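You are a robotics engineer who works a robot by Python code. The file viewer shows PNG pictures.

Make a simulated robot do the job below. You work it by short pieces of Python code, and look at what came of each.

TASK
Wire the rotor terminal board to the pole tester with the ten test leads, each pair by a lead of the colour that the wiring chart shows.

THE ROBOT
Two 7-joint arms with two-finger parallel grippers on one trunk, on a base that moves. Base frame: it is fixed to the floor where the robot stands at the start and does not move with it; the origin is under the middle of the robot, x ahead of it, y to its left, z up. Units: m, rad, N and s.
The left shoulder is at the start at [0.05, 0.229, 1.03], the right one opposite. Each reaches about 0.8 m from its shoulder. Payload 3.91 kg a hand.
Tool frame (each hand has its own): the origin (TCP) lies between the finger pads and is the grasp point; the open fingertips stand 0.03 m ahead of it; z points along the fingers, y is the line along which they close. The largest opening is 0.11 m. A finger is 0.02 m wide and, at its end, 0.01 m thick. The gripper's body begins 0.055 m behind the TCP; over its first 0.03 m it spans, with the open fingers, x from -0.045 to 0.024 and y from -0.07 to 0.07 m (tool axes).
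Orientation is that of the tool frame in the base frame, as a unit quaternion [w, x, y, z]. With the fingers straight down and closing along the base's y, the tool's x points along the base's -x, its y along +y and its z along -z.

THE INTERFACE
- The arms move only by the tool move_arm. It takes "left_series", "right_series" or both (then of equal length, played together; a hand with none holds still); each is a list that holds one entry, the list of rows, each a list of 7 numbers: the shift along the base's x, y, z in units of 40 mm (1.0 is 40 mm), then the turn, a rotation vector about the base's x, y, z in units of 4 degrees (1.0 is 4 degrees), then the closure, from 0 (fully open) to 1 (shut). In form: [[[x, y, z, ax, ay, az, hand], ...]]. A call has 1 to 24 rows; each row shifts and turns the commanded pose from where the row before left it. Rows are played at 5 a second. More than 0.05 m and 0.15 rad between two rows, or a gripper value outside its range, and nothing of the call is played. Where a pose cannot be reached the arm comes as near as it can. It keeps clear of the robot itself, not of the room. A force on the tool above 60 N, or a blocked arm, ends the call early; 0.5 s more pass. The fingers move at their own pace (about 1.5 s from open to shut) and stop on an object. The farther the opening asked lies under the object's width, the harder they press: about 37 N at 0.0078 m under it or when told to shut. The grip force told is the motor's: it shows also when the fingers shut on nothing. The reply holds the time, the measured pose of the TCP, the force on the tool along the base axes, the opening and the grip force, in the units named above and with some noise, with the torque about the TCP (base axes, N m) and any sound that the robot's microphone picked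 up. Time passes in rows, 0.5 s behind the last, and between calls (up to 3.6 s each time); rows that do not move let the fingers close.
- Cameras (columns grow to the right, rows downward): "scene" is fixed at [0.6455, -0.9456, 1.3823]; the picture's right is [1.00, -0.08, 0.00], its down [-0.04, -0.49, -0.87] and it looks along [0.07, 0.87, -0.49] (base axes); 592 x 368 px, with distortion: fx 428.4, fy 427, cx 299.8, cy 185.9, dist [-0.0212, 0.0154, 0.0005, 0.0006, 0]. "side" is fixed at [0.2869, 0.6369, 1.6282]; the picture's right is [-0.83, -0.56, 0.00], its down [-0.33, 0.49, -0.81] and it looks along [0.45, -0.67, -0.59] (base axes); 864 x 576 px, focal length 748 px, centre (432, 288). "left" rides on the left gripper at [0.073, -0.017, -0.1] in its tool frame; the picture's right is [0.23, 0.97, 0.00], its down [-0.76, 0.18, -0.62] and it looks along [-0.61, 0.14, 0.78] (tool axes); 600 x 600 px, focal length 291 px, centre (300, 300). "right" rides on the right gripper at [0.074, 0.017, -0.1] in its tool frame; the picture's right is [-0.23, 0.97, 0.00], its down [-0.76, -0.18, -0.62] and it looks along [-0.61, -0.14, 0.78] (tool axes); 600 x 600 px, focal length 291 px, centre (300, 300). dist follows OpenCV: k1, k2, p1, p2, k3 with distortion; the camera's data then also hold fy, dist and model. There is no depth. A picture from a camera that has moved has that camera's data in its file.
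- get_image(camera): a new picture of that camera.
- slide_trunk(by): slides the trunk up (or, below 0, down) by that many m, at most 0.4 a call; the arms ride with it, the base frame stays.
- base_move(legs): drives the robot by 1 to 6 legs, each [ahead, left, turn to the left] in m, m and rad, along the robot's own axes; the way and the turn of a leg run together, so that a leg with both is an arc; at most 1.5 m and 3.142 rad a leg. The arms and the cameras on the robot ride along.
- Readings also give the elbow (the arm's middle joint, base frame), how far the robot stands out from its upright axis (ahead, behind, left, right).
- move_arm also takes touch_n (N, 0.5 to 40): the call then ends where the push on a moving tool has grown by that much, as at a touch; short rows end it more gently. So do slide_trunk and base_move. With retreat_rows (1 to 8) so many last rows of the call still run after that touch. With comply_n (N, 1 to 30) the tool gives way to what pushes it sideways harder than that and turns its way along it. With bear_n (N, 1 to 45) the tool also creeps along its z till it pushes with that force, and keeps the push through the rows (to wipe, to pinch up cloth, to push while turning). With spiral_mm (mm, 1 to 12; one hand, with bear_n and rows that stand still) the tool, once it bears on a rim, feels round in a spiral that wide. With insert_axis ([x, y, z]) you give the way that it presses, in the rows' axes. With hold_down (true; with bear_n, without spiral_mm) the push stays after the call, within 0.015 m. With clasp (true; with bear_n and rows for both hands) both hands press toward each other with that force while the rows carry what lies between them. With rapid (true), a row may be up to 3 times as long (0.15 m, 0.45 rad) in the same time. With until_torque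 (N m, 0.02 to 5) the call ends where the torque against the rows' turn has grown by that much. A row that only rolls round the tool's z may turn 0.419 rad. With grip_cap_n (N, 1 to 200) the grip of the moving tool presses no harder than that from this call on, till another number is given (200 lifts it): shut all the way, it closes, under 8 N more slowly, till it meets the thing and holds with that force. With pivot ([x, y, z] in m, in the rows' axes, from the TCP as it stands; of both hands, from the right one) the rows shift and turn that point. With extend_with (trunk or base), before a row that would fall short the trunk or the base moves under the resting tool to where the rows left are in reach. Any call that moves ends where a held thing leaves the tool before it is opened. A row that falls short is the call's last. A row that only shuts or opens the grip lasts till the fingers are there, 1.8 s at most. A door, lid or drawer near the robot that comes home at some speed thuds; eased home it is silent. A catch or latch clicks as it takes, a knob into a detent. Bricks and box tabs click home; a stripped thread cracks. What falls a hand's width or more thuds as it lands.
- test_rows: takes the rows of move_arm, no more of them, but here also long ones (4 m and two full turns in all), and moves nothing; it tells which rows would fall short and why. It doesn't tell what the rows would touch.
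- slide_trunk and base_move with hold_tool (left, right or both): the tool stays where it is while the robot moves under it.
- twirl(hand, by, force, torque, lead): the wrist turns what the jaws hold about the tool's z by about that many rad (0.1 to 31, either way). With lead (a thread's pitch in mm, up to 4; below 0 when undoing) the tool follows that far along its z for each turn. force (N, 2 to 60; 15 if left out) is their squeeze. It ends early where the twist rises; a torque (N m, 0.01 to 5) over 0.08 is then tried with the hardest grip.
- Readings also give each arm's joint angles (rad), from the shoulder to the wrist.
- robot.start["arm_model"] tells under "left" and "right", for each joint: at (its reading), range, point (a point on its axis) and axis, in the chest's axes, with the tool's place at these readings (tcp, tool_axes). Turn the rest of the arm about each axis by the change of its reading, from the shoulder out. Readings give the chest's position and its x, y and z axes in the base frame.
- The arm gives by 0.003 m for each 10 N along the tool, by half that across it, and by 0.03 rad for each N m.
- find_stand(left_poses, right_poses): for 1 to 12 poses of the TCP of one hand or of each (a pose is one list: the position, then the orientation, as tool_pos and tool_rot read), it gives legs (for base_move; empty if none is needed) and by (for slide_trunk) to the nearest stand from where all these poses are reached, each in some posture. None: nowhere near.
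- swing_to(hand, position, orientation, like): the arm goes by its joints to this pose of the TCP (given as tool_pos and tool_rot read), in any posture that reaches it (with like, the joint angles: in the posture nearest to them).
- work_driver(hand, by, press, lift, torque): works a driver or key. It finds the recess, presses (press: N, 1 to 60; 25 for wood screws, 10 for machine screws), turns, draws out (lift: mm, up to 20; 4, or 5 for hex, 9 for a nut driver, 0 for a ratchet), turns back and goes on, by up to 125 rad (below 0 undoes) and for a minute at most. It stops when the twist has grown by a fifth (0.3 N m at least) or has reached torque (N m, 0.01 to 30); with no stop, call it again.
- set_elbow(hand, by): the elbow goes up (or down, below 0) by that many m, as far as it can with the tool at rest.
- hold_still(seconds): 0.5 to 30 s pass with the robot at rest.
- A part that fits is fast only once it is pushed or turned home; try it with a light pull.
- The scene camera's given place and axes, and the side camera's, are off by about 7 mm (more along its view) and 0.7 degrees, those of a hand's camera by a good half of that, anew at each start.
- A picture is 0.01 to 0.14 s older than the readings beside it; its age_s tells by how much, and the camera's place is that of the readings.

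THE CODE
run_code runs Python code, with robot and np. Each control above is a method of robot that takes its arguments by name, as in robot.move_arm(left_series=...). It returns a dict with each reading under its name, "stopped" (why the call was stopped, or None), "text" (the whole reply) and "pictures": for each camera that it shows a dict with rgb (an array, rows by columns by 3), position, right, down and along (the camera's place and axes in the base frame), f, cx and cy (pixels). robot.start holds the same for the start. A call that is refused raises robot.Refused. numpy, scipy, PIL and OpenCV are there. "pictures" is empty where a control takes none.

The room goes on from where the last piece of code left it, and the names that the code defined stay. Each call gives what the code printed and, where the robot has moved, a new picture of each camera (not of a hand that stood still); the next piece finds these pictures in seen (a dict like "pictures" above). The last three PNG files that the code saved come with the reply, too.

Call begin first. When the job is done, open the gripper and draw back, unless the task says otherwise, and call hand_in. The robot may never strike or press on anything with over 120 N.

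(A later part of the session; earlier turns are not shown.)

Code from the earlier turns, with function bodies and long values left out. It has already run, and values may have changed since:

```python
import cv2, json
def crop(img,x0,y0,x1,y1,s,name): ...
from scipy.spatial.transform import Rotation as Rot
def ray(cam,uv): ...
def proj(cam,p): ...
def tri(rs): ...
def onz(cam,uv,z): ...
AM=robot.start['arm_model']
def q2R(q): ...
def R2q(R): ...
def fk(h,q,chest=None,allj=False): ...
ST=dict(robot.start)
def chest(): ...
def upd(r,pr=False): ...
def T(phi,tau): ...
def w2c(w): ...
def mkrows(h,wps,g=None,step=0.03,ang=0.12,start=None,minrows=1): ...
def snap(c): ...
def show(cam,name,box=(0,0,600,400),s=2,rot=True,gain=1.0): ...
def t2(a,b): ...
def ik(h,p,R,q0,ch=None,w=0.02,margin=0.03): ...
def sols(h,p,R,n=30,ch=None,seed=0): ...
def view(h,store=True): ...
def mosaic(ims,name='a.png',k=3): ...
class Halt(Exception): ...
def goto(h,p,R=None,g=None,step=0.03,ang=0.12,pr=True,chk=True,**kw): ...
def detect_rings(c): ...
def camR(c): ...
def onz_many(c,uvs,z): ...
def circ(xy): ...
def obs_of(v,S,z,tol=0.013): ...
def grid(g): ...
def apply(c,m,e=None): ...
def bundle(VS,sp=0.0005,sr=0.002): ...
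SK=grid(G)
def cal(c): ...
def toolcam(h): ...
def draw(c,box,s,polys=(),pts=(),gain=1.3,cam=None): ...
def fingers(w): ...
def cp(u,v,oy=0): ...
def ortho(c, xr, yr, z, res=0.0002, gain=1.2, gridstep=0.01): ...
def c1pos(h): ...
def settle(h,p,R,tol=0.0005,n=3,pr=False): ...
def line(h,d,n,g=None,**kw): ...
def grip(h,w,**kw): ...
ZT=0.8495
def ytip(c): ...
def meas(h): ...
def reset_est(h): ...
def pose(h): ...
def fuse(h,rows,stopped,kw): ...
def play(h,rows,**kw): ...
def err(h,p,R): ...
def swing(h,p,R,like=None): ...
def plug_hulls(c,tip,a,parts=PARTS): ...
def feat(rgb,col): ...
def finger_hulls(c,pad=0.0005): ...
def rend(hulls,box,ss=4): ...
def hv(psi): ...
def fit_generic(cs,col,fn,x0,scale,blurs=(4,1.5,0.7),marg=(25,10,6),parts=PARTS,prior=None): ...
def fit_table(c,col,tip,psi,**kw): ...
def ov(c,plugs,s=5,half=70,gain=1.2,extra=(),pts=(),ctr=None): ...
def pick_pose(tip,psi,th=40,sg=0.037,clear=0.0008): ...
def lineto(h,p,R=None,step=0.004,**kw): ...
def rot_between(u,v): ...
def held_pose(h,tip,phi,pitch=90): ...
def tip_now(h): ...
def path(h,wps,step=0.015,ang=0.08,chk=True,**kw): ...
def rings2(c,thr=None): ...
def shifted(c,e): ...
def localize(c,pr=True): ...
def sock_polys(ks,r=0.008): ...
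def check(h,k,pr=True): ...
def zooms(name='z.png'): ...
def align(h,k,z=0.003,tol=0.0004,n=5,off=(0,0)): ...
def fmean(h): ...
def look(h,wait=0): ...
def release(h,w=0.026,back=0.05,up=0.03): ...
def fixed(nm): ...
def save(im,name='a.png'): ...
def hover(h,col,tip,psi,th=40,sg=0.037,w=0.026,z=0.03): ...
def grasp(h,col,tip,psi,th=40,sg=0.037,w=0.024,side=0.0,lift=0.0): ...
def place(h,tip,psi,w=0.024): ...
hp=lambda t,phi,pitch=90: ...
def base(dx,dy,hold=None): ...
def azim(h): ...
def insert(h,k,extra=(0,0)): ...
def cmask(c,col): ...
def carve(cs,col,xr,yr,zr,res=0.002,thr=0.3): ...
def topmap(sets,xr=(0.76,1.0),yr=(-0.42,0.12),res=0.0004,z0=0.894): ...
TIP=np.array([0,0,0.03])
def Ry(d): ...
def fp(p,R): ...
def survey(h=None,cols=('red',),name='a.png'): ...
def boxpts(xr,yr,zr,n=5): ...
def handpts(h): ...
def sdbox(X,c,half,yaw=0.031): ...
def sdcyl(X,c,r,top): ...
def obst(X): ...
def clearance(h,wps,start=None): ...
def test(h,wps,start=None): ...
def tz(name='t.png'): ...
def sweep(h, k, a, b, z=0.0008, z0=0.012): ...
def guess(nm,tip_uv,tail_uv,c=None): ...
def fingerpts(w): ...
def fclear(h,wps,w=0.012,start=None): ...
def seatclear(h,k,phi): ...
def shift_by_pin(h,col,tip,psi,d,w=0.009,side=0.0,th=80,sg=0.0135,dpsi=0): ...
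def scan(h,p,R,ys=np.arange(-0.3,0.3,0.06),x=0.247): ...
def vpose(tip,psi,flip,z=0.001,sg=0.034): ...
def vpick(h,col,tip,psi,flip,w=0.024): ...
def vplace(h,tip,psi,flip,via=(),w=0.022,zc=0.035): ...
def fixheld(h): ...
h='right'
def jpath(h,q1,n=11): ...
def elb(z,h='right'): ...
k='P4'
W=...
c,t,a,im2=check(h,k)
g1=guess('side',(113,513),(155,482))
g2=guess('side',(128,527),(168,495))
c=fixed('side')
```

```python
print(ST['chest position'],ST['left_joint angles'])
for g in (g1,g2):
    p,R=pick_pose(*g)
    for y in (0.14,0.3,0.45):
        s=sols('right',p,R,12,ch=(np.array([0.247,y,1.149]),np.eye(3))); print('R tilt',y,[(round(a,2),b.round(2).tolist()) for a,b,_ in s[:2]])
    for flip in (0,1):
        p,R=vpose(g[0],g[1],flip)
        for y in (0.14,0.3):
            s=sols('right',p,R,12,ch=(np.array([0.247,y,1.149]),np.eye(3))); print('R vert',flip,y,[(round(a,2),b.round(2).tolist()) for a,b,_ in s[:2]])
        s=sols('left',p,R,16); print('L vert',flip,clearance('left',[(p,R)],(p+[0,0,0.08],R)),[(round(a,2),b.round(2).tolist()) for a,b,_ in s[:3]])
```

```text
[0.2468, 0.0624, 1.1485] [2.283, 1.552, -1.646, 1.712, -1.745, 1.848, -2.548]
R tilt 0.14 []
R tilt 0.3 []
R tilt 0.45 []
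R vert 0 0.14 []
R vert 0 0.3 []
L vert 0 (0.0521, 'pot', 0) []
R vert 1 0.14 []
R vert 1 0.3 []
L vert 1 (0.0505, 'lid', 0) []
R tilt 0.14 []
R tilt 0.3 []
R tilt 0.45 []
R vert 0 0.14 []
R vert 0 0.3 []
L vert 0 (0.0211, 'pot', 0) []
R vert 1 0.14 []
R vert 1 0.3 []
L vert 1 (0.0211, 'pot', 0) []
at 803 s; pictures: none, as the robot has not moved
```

```python
o=fk('left',np.array(ST['left_joint angles']),chest(),True); P=o[2]; print([np.round(x,3) for x in P],o[0])
print('upper',np.linalg.norm(P[3]-P[1]),'fore',np.linalg.norm(P[5]-P[3]),'wrist-tcp',np.linalg.norm(o[0]-P[5]),np.array(AM['left']['range']).round(2).tolist())
for g in (g2,g1):
  for flip in (0,1):
    for lean in (0,5,10,15):
        p,R=vpose(g[0],g[1],flip); tp=p+R@TIP; R2=Rot.from_euler('y',-lean,degrees=True).as_matrix()@R; p2=tp-R2@TIP
        s=sols('left',p2,R2,10); print(flip,lean,[(round(a,2),b.round(2).tolist()) for a,b,_ in s[:2]])
p,R=vpose(g2[0],g2[1],0)
print(robot.find_stand(left_poses=[[float(x) for x in p]+R2q(R)]))
```

```text
[array([0.297, 0.227, 1.149]), array([0.297, 0.291, 1.149]), array([0.298, 0.384, 1.15 ]), array([0.317, 0.601, 1.164]), array([0.396, 0.606, 1.222]), array([0.557, 0.573, 1.342]), array([0.578, 0.585, 1.292])] [0.6273 0.6129 1.1701]
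upper 0.31071351967484195 fore 0.3006463842105113 wrist-tcp 0.19000013241238564 [[-1.15, 2.97], [-0.4, 2.57], [-2.57, 2.57], [0.03, 2.51], [-2.86, 2.86], [-2.01, 2.01], [-3.0, 3.0]]
0 0 []
0 5 [(np.float64(0.43), [1.22, 0.22, -0.45, 0.5, 0.5, -1.57, -1.6]), (np.float64(0.33), [1.27, -0.07, 0.8, 0.5, -0.75, -1.54, -1.9])]
0 10 [(np.float64(0.41), [1.09, 0.25, -0.36, 0.74, 0.44, -1.6, -1.57]), (np.float64(0.25), [1.17, -0.15, 0.76, 0.75, -0.69, -1.55, -1.98])]
0 15 [(np.float64(0.42), [0.98, 0.25, -0.27, 0.91, 0.37, -1.59, -1.56]), (np.float64(0.22), [1.07, -0.18, 0.69, 0.91, -0.59, -1.54, -2.02])]
1 0 []
1 5 [(np.float64(0.46), [1.26, 0.28, -0.78, 0.5, 0.82, -1.52, 1.6]), (np.float64(0.46), [1.25, 0.27, -0.7, 0.5, -2.41, 1.54, -1.55])]
1 10 [(np.float64(0.41), [1.13, 0.34, -0.62, 0.75, -2.46, 1.55, -1.48]), (np.float64(0.24), [1.19, -0.17, 0.84, 0.75, -0.76, -1.53, 1.14])]
1 15 [(np.float64(0.52), [1.08, 0.42, -0.7, 0.92, 0.76, -1.49, 1.74]), (np.float64(0.34), [1.03, 0.37, -0.55, 0.92, -2.52, 1.53, -1.45])]
0 0 []
0 5 []
0 10 []
0 15 [(np.float64(0.55), [1.14, 0.18, -0.26, 0.59, 0.32, -1.45, -1.66]), (np.float64(0.31), [1.21, -0.09, 0.74, 0.59, -0.64, -1.4, -1.95])]
1 0 []
1 5 []
1 10 []
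1 15 [(np.float64(0.55), [1.21, 0.31, -0.75, 0.59, 0.77, -1.37, 1.6]), (np.float64(0.33), [1.18, 0.27, -0.58, 0.59, -2.53, 1.41, -1.58])]
{'stopped': None, 'text': 'legs: [[0.0, 0.0, -1.047]]\nby: -0.1', 'legs': [[0.0, 0.0, -1.047]], 'by': -0.1, 'pictures': {}}
at 803 s; pictures: scene, side
```

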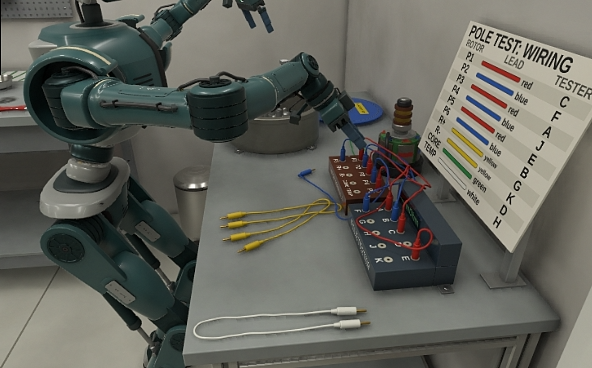

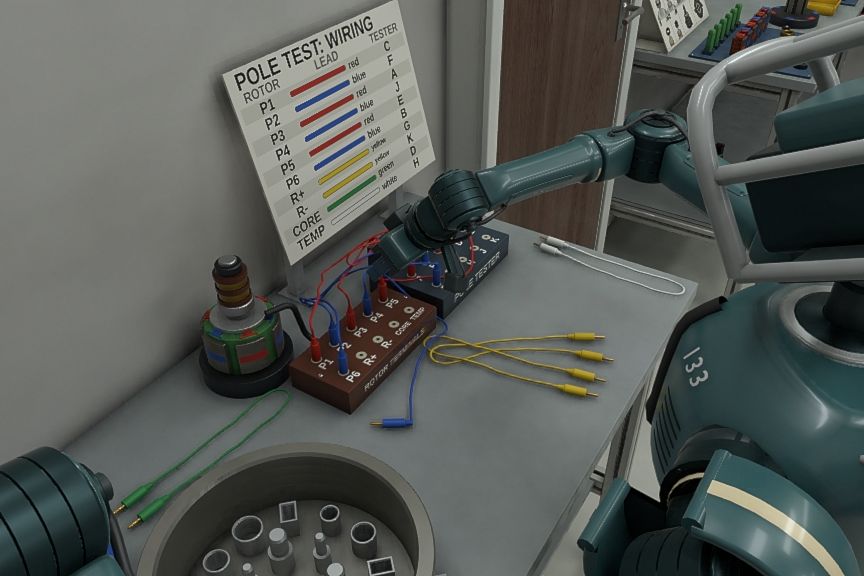

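```python
path('right',[(np.array([0.72,-0.15,1.08]),T(-20,20)),(np.array([0.62,-0.33,1.08]),T(-40,0))],step=0.03,ang=0.12)
pl,Rl=pose('left'); print(pl,Rl.round(2), np.degrees(np.arctan2(Rl[1,1],Rl[0,1]))-90)
def lpose(tip,psi,z=0.0033,lean=6,flip=0):
    p,R=vpose(tip,psi,flip,z); tp=p+R@TIP; R2=Rot.from_euler('y',-lean,degrees=True).as_matrix()@R
    return tp-R2@TIP,R2
WL=[(np.array([0.68,0.50,1.17]),T(-20,15)),(np.array([0.80,0.40,1.10]),T(-70,5)),lpose(g2[0],g2[1],0.09)]
WC=[lpose(g2[0],g2[1],0.055),lpose((0.85,0.29),130,0.055),lpose((0.77,0.18),180,0.055,3),lpose((0.67,0.08),215,0.055,0),lpose((0.55,-0.01),220,0.04,0),lpose((0.55,-0.01),220,0.002,0)]
print(test('left',WL)); print(test('left',WL+[lpose(*g2)]+WC)); print(clearance('left',[lpose(*g2)],WL[-1]))
```

```text
right at [ 0.6199 -0.3286  1.0814] q [1.813, 1.377, -1.435, 1.923, -1.389, 1.904, -1.862] F [-0.5, -0.6, 1.0] w 0.0262
[0.6265 0.614  1.1707] [[-0.78 -0.5   0.37]
 [-0.45  0.87  0.21]
 [-0.42 -0.   -0.91]] 29.98718527699583
left hand would fall short: row 5, 6, 7, 8, 9, 10, 11, 12, 13, 14, 15, 16 (row 5: joint 7 at its end (1 is at the shoulder); short by 0.005 m and 0.035 rad; another posture of the arm reaches the last pose; with extend_with the robot looks for a place from which the rows are in reach)
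left hand would fall short: row 1, 2, 3, 4, 5, 6, 7 (row 1: joint 7 at its end (1 is at the shoulder); short by 0.026 m and 0.175 rad; another posture of the arm reaches the last pose; with extend_with the robot looks for a place from which the rows are in reach)
(0.0095, 'pot', 0)
at 806 s; pictures: scene, right, side
```

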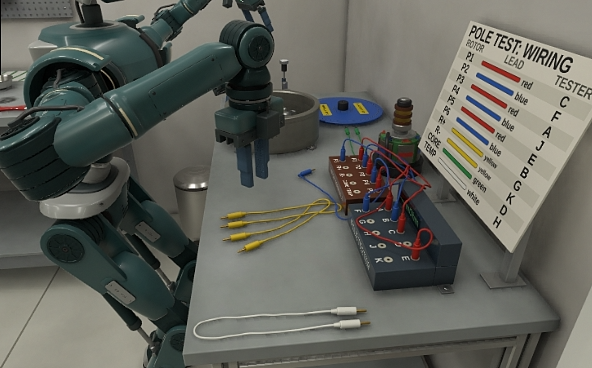

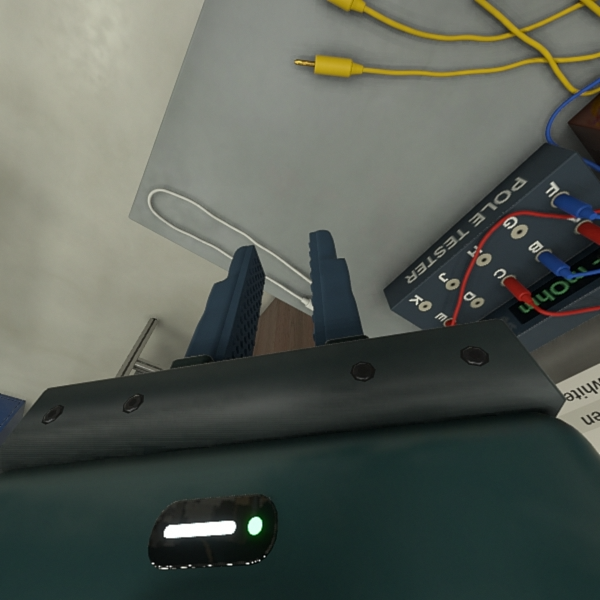

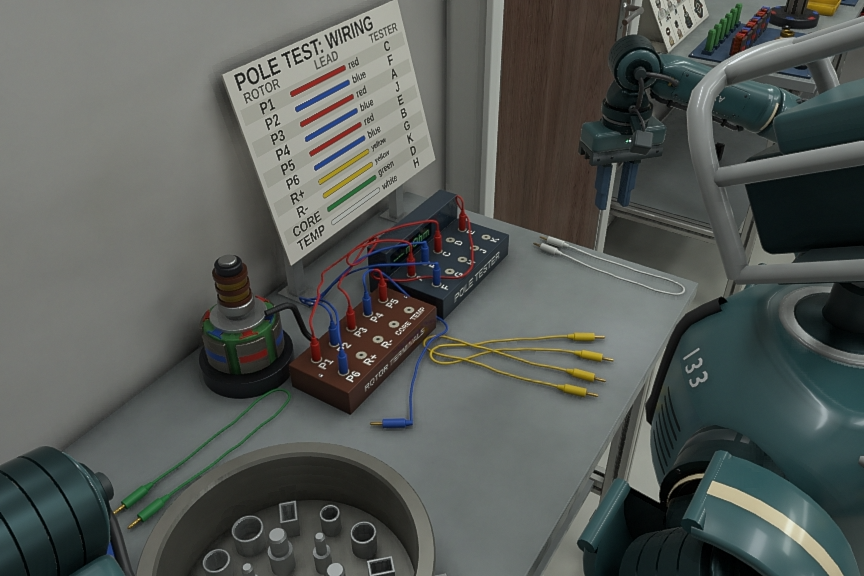

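```python
LP=lambda tip,psi,z=0.0033,lean=6: lpose(tip,psi,z,lean,1)
WL=[(np.array([0.70,0.50,1.16]),T(50,15)),(np.array([0.80,0.40,1.10]),T(80,5)),LP(g2[0],g2[1],0.11)]
WC=[LP(g2[0],g2[1],0.055),LP((0.85,0.29),130,0.055),LP((0.77,0.18),180,0.055,3),LP((0.67,0.08),215,0.055,0),LP((0.55,-0.01),220,0.04,0),LP((0.55,-0.01),220,0.002,0)]
print(test('left',WL+[LP(*g2)]+WC)); print(clearance('left',[LP(*g2)],WL[-1]))
path('left',WL,step=0.03,ang=0.12); grip('left',0.05)
c=look('left',0.5); t1_,ps1,q1=fit_table(c,'green',*g1); t2_,ps2,q2=fit_table(c,'green',*g2); print(t1_,ps1,q1,t2_,ps2,q2)
save(ov(c,[(t2_,hv(ps2)),(t1_,hv(ps1))],s=4,half=100),'i.png')
```

```text
every row is in reach
(0.0095, 'pot', 0)
left at [0.9054 0.3552 0.9901] q [1.649, 0.396, -1.681, 0.595, -1.484, 1.491, -1.422] F [-0.3, -0.1, 1.1] w 0.1098
[0.9399 0.388  0.8558] 87.50368618751229 0.030639009550213814 [0.9072 0.3894 0.8558] 87.49442860731834 0.029729755595326424
at 811 s; pictures: scene, left, side, i.png
```

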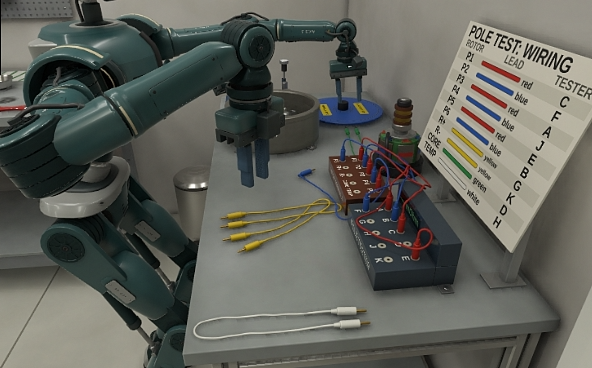

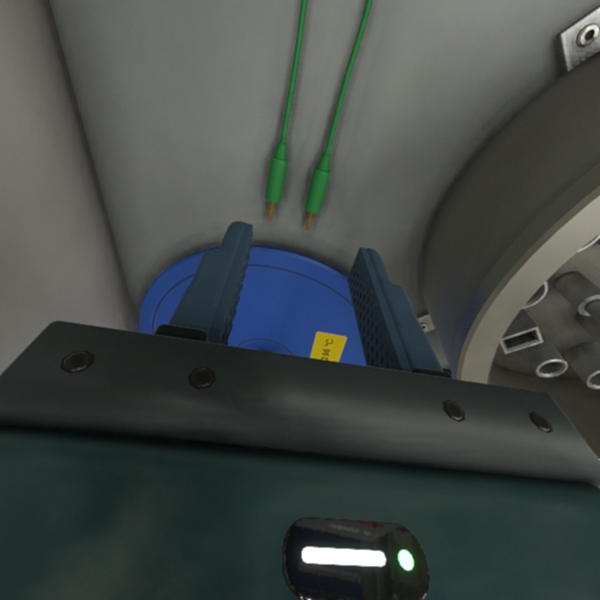

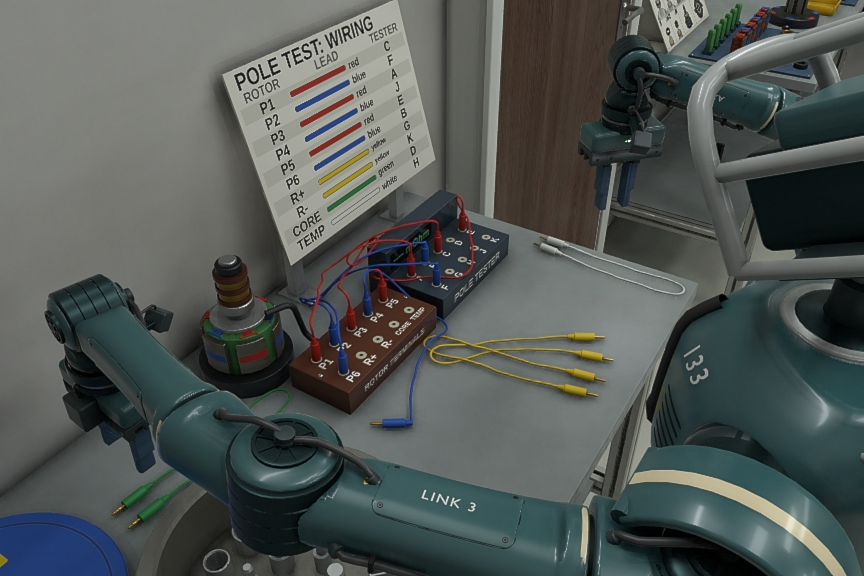

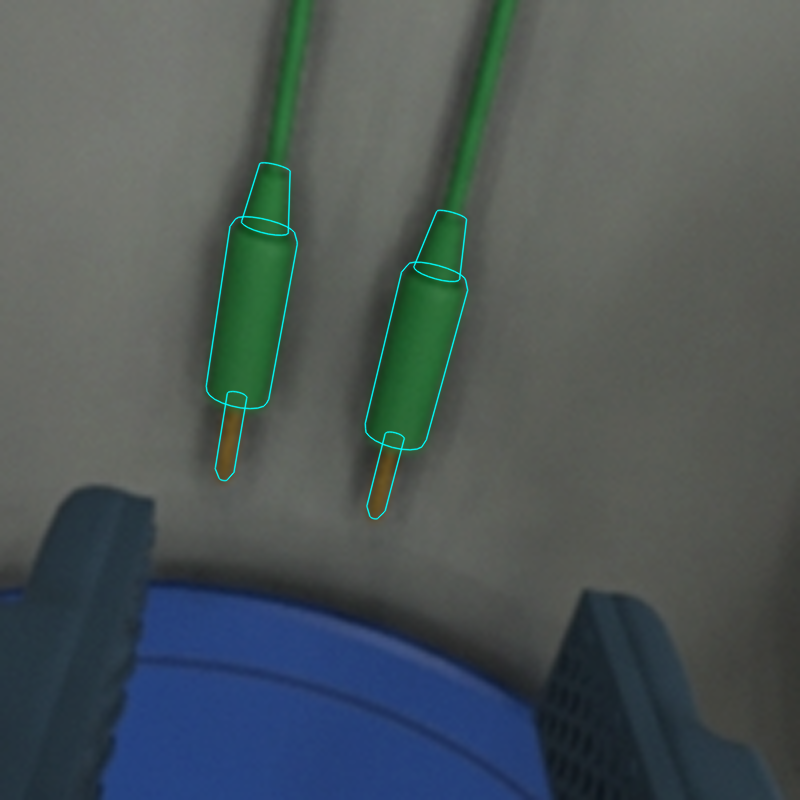

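```python
an=np.radians(np.linspace(-60,40,50))
def circ3(r,z): return np.c_[0.665+r*np.cos(an),0.355+r*np.sin(an),np.full(len(an),z)]
im=cv2.resize(np.clip(c['rgb']*1.4,0,255).astype(np.uint8),None,fx=2,fy=2)
for r_,z_,col in((0.15,0.96,(255,0,0)),(0.15,ZT,(0,255,255))):
    u=np.array(proj(c,circ3(r_,z_))); cv2.polylines(im,[(u*2+.5).astype(np.int32)],False,col,1,cv2.LINE_AA)
save(im[:900,600:],'a.png')
for uv in((458,372),(470,330),(500,283),(550,228),(598,187)):
    print([ (z_,round(float(np.linalg.norm(onz(c,uv,z_)[:2]-[0.665,0.355])),4),onz(c,uv,z_).round(3)) for z_ in(0.95,0.96)])
```

```text
[(0.95, 0.1408, array([0.786, 0.427, 0.95 ])), (0.96, 0.1438, array([0.795, 0.416, 0.96 ]))]
[(0.95, 0.1379, array([0.799, 0.389, 0.95 ])), (0.96, 0.1441, array([0.807, 0.381, 0.96 ]))]
[(0.95, 0.1365, array([0.801, 0.354, 0.95 ])), (0.96, 0.1444, array([0.809, 0.349, 0.96 ]))]
[(0.95, 0.1369, array([0.798, 0.321, 0.95 ])), (0.96, 0.1455, array([0.806, 0.319, 0.96 ]))]
[(0.95, 0.1375, array([0.791, 0.301, 0.95 ])), (0.96, 0.1459, array([0.8 , 0.3 , 0.96]))]
at 811 s; pictures: a.png
```

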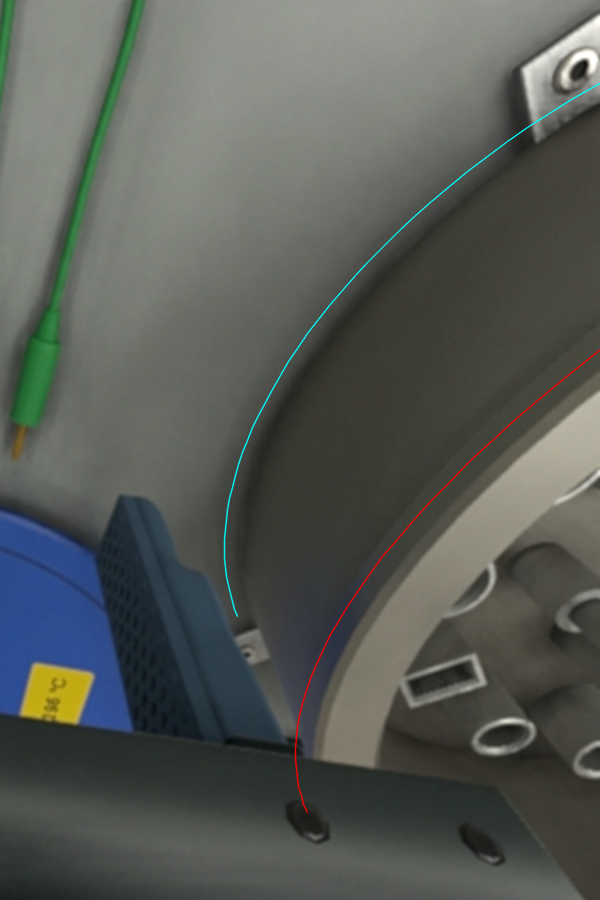

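```python
hl='left'; tip,psi=t2_,ps2
print(test(hl,[LP(tip,psi,0.003,5)]))
grip(hl,0.024)
lineto(hl,*LP(tip,psi,0.02,5),step=0.005,touch_n=3)
c=look(hl,0.5); tip,psi,qq=fit_table(c,'green',tip,psi,blurs=(1.5,0.7),marg=(10,6)); print(tip,psi,qq,meas(hl)[0],pose(hl)[0])
lineto(hl,*LP(tip,psi,0.016,5),step=0.004)
r=lineto(hl,*LP(tip,psi,0.003,5),step=0.0015,touch_n=3); print(r['stopped'],ST['left_force'],meas(hl)[0])
c=look(hl,0.5); tip,psi,qq=fit_table(c,'green',tip,psi,blurs=(1.5,0.7),marg=(10,6)); print(tip,psi,qq,c['tR'].T@(tip-0.034*hv(psi)-c['tp']))
save(ov(c,[(tip,hv(psi))],s=4,half=100),'i.png')
```

```text
every row is in reach
[0.9083 0.3895 0.8558] 87.51130673827099 0.027680370956659317 [0.9039 0.3539 0.8975] [0.9035 0.3546 0.8983]
None [0.2, 0.1, 0.3] [0.9045 0.3566 0.8828]
[0.9077 0.3897 0.8558] 87.23059079192429 0.02871919982135296 [0.0002 0.0006 0.0267]
at 820 s; pictures: scene, left, side, i.png
```

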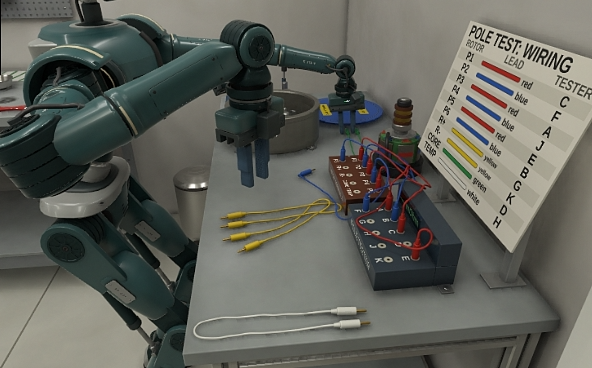

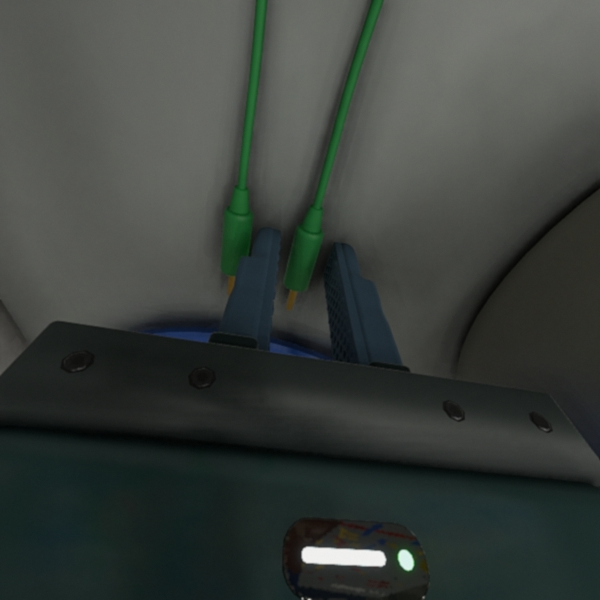

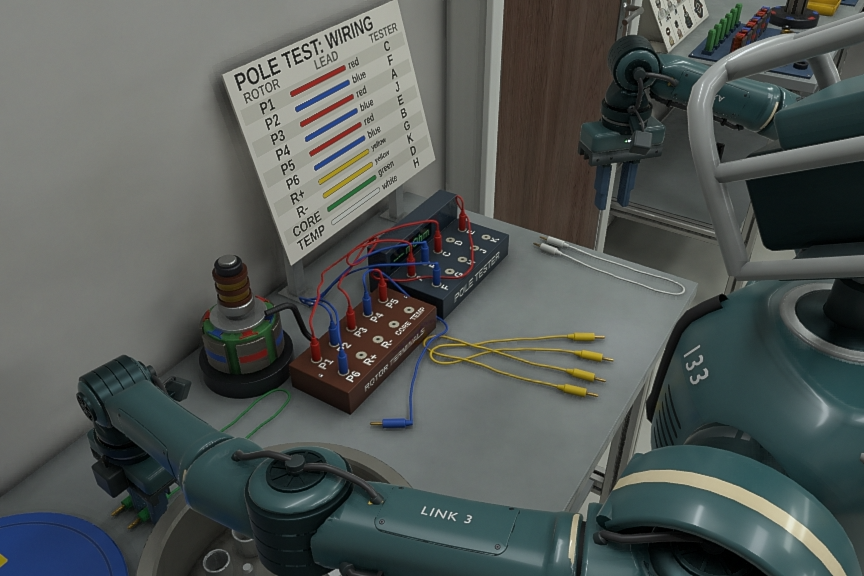

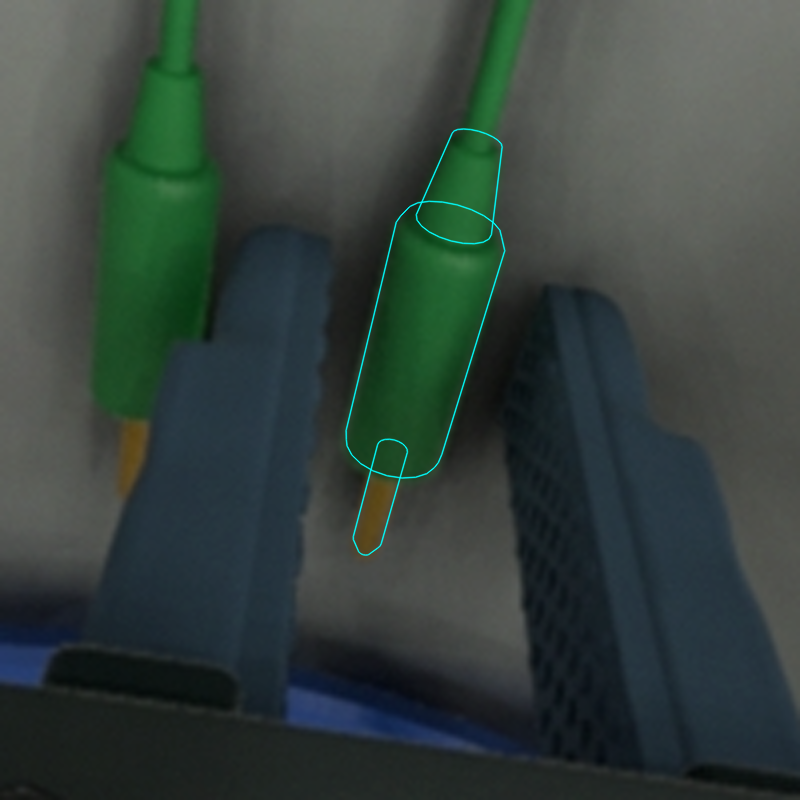

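```python
r=line(hl,[0,0,-0.0012],2,touch_n=3); print(r['stopped'],ST['left_force'])
grip(hl,0.0); print(ST['left_gripper_width'],ST['left_force'])
if not 0.0105<ST['left_gripper_width']<0.0135: raise Halt('width')
lineto(hl,*LP(tip,psi,0.055,5),step=0.006,touch_n=5); print(ST['left_gripper_width'])
path(hl,WC[1:4],step=0.012,ang=0.07); tz()
```

```text
None [0.6, 1.0, 0.2]
0.0114 [-1.2, -0.4, 0.7]
0.0114
left at [0.698  0.0991 0.9346] q [1.707, 0.33, -1.812, 1.637, -1.454, 1.37, 1.892] F [0.3, -0.5, -0.9] w 0.0114
at 833 s; pictures: scene, left, side, t.png
```

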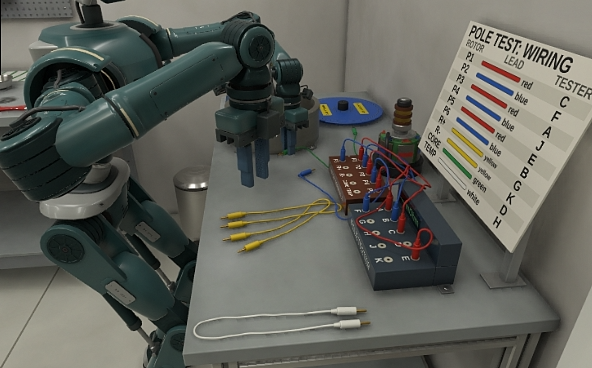

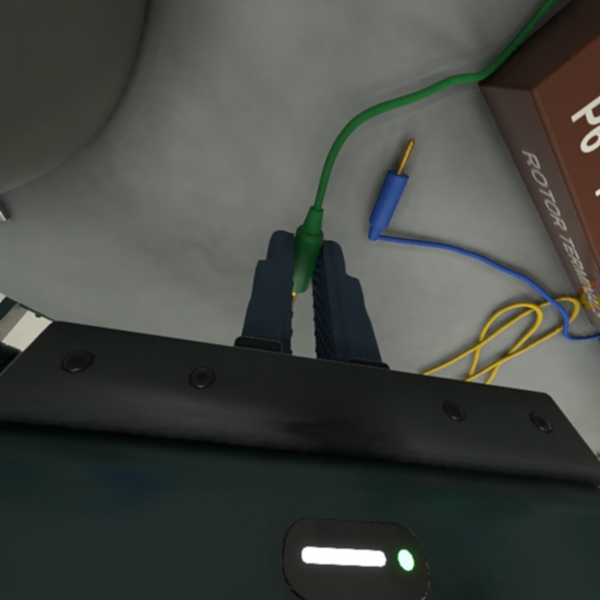

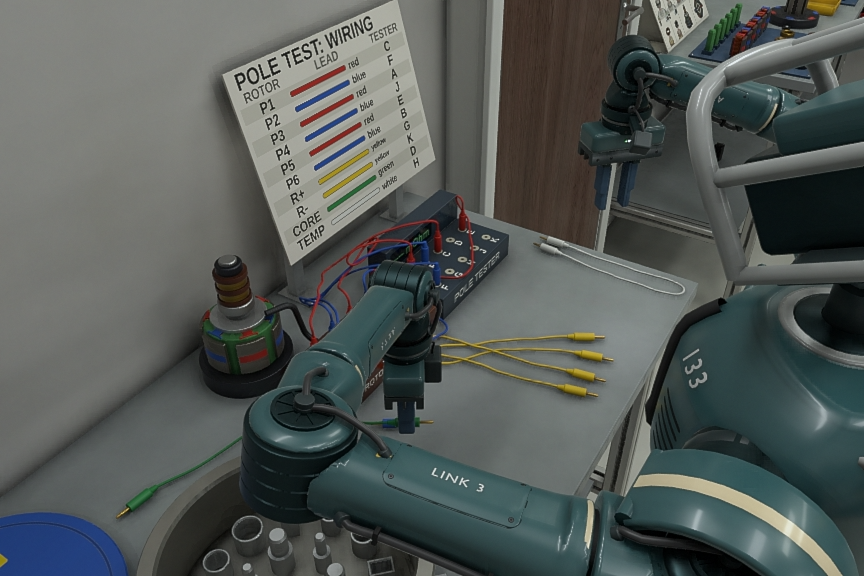

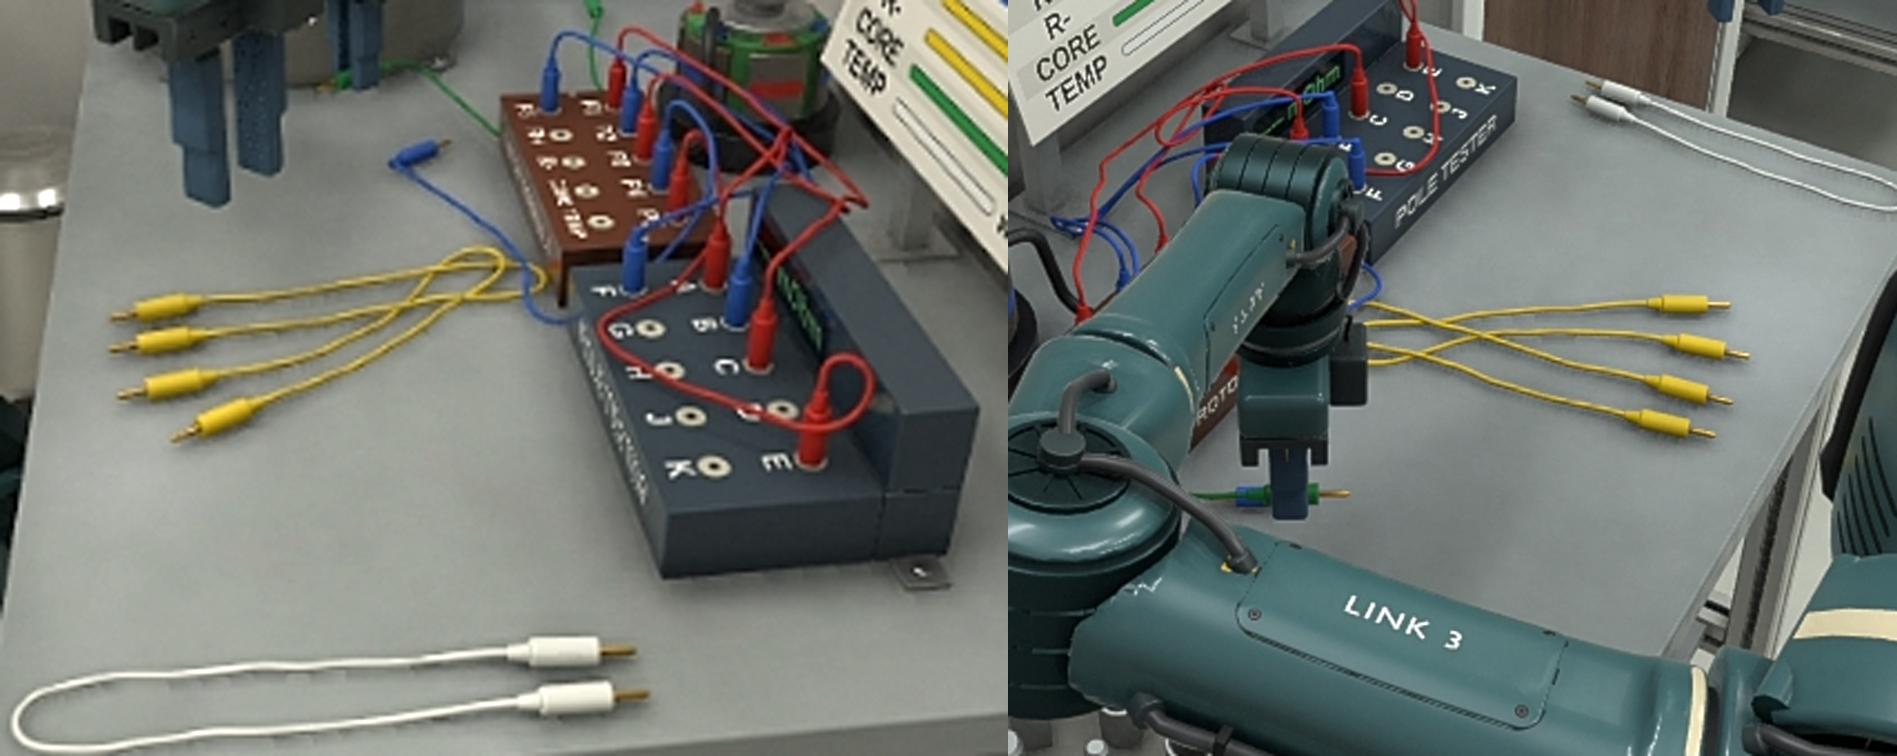

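```python
path(hl,[LP((0.58,0.01),220,0.08,0),LP((0.525,-0.11),228,0.11,0)],step=0.008,ang=0.07,touch_n=5); tz()
```

```text
left at [ 0.5483 -0.0849  0.9894] q [1.813, -0.206, -1.662, 1.588, -1.333, 1.433, 2.595] F [0.1, 0.5, 0.2] w 0.0114
at 849 s; pictures: scene, left, side, t.png
```

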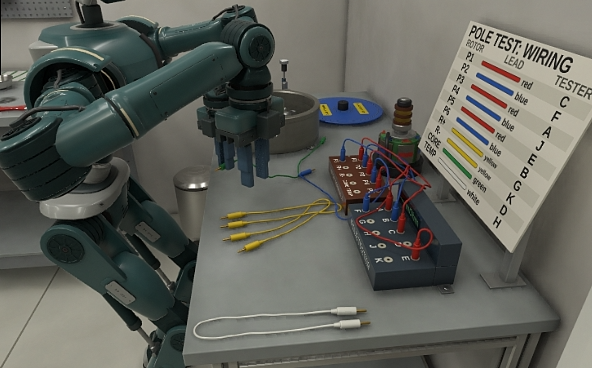

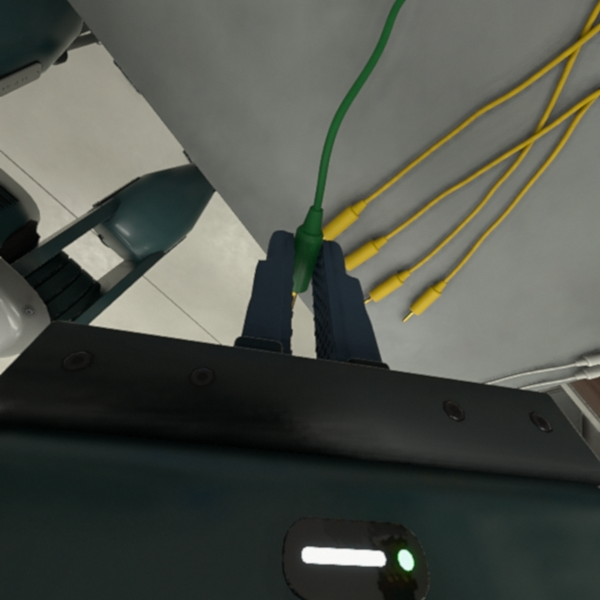

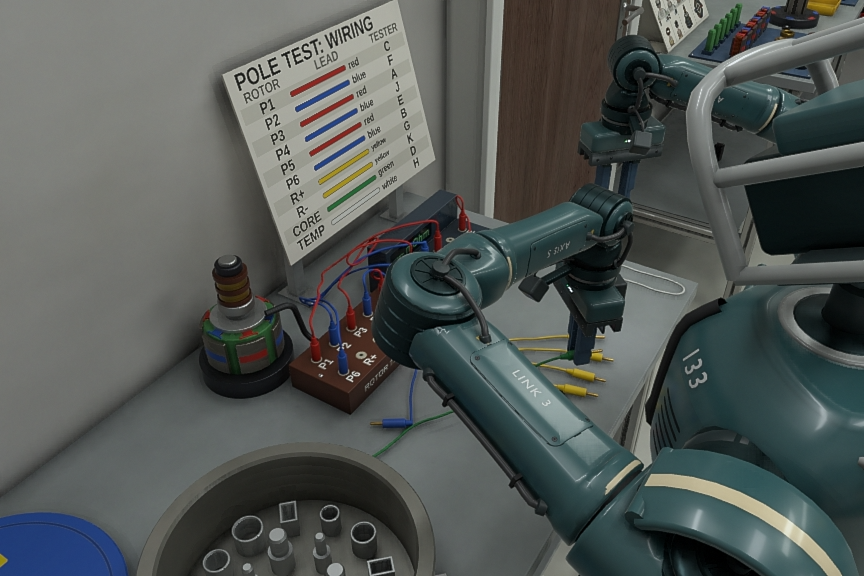

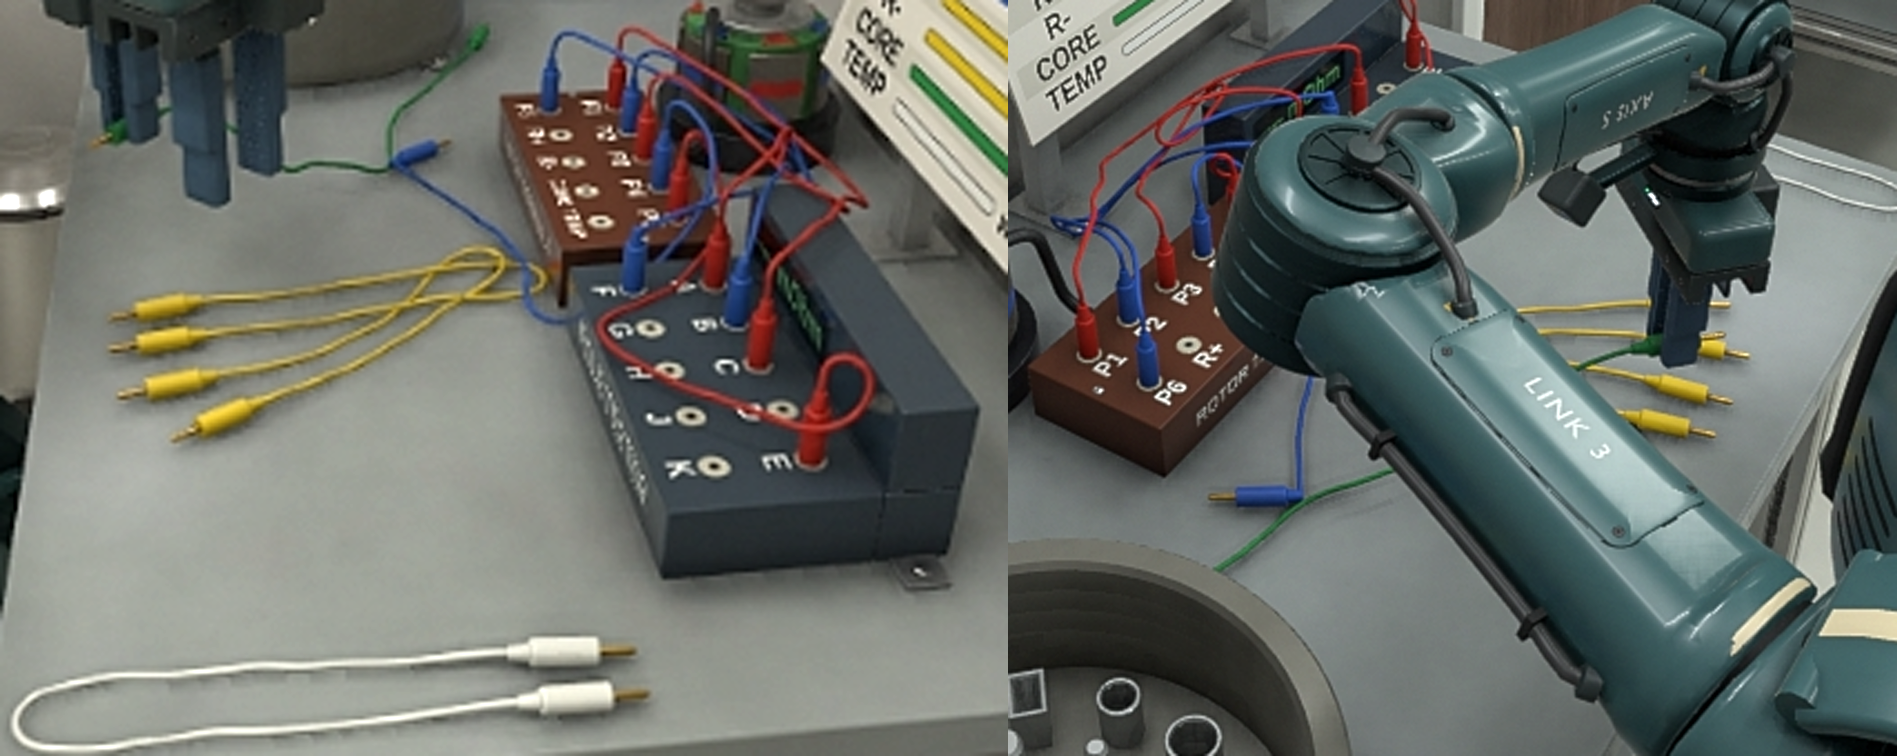

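```python
c=fixed('scene'); save(cv2.resize(np.clip(c['rgb'][120:200,260:360]*1.3,0,255).astype(np.uint8),None,fx=10,fy=10,interpolation=cv2.INTER_CUBIC),'a.png')
g=guess('scene',(325,136),(320,145.5),c); print(fit_table(c,'green',*g))
for uv in((310,150),(300,160),(298,175),(280,176)): print(onz(c,uv,ZT+0.002))
```

```text
guess [0.8301 0.3229 0.8558] 71.02118265232843 0.07867057848084914
(array([0.8276, 0.3177, 0.8558]), np.float64(69.04976350980624), 0.03636917844414711)
[0.7713 0.2273 0.8515]
[0.7352 0.16   0.8515]
[0.722  0.0669 0.8515]
[0.6732 0.0656 0.8515]
at 849 s; pictures: a.png
```

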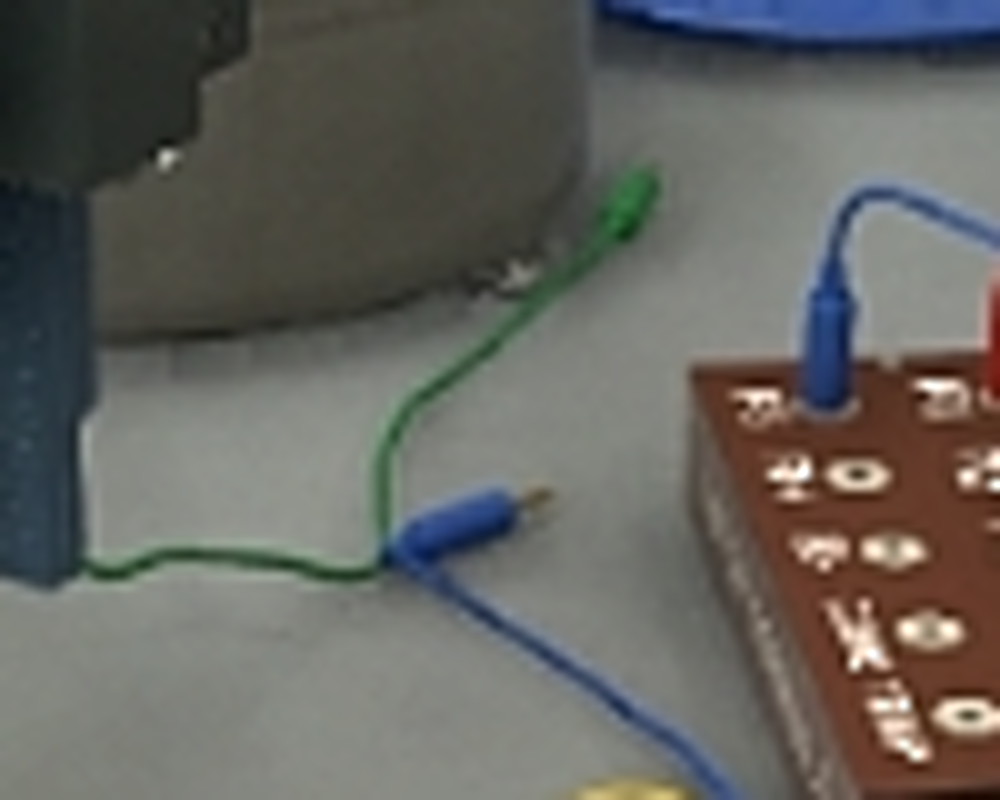

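```python
W=[LP((0.53,-0.10),225,0.22,0),LP((0.54,-0.08),220,0.33,0)]
print(test(hl,W))
path(hl,W,step=0.008,ang=0.07,touch_n=5); tz()
c=fixed('scene'); save(cv2.resize(np.clip(c['rgb'][120:200,260:360]*1.3,0,255).astype(np.uint8),None,fx=10,fy=10,interpolation=cv2.INTER_CUBIC),'a.png')
```

```text
every row is in reach
left at [ 0.5662 -0.0587  1.2099] q [2.18, -0.134, -1.4, 1.302, -0.997, 1.784, 2.253] F [0.0, -0.2, 0.4] w 0.0114
at 859 s; pictures: scene, left, side, t.png, a.png
```

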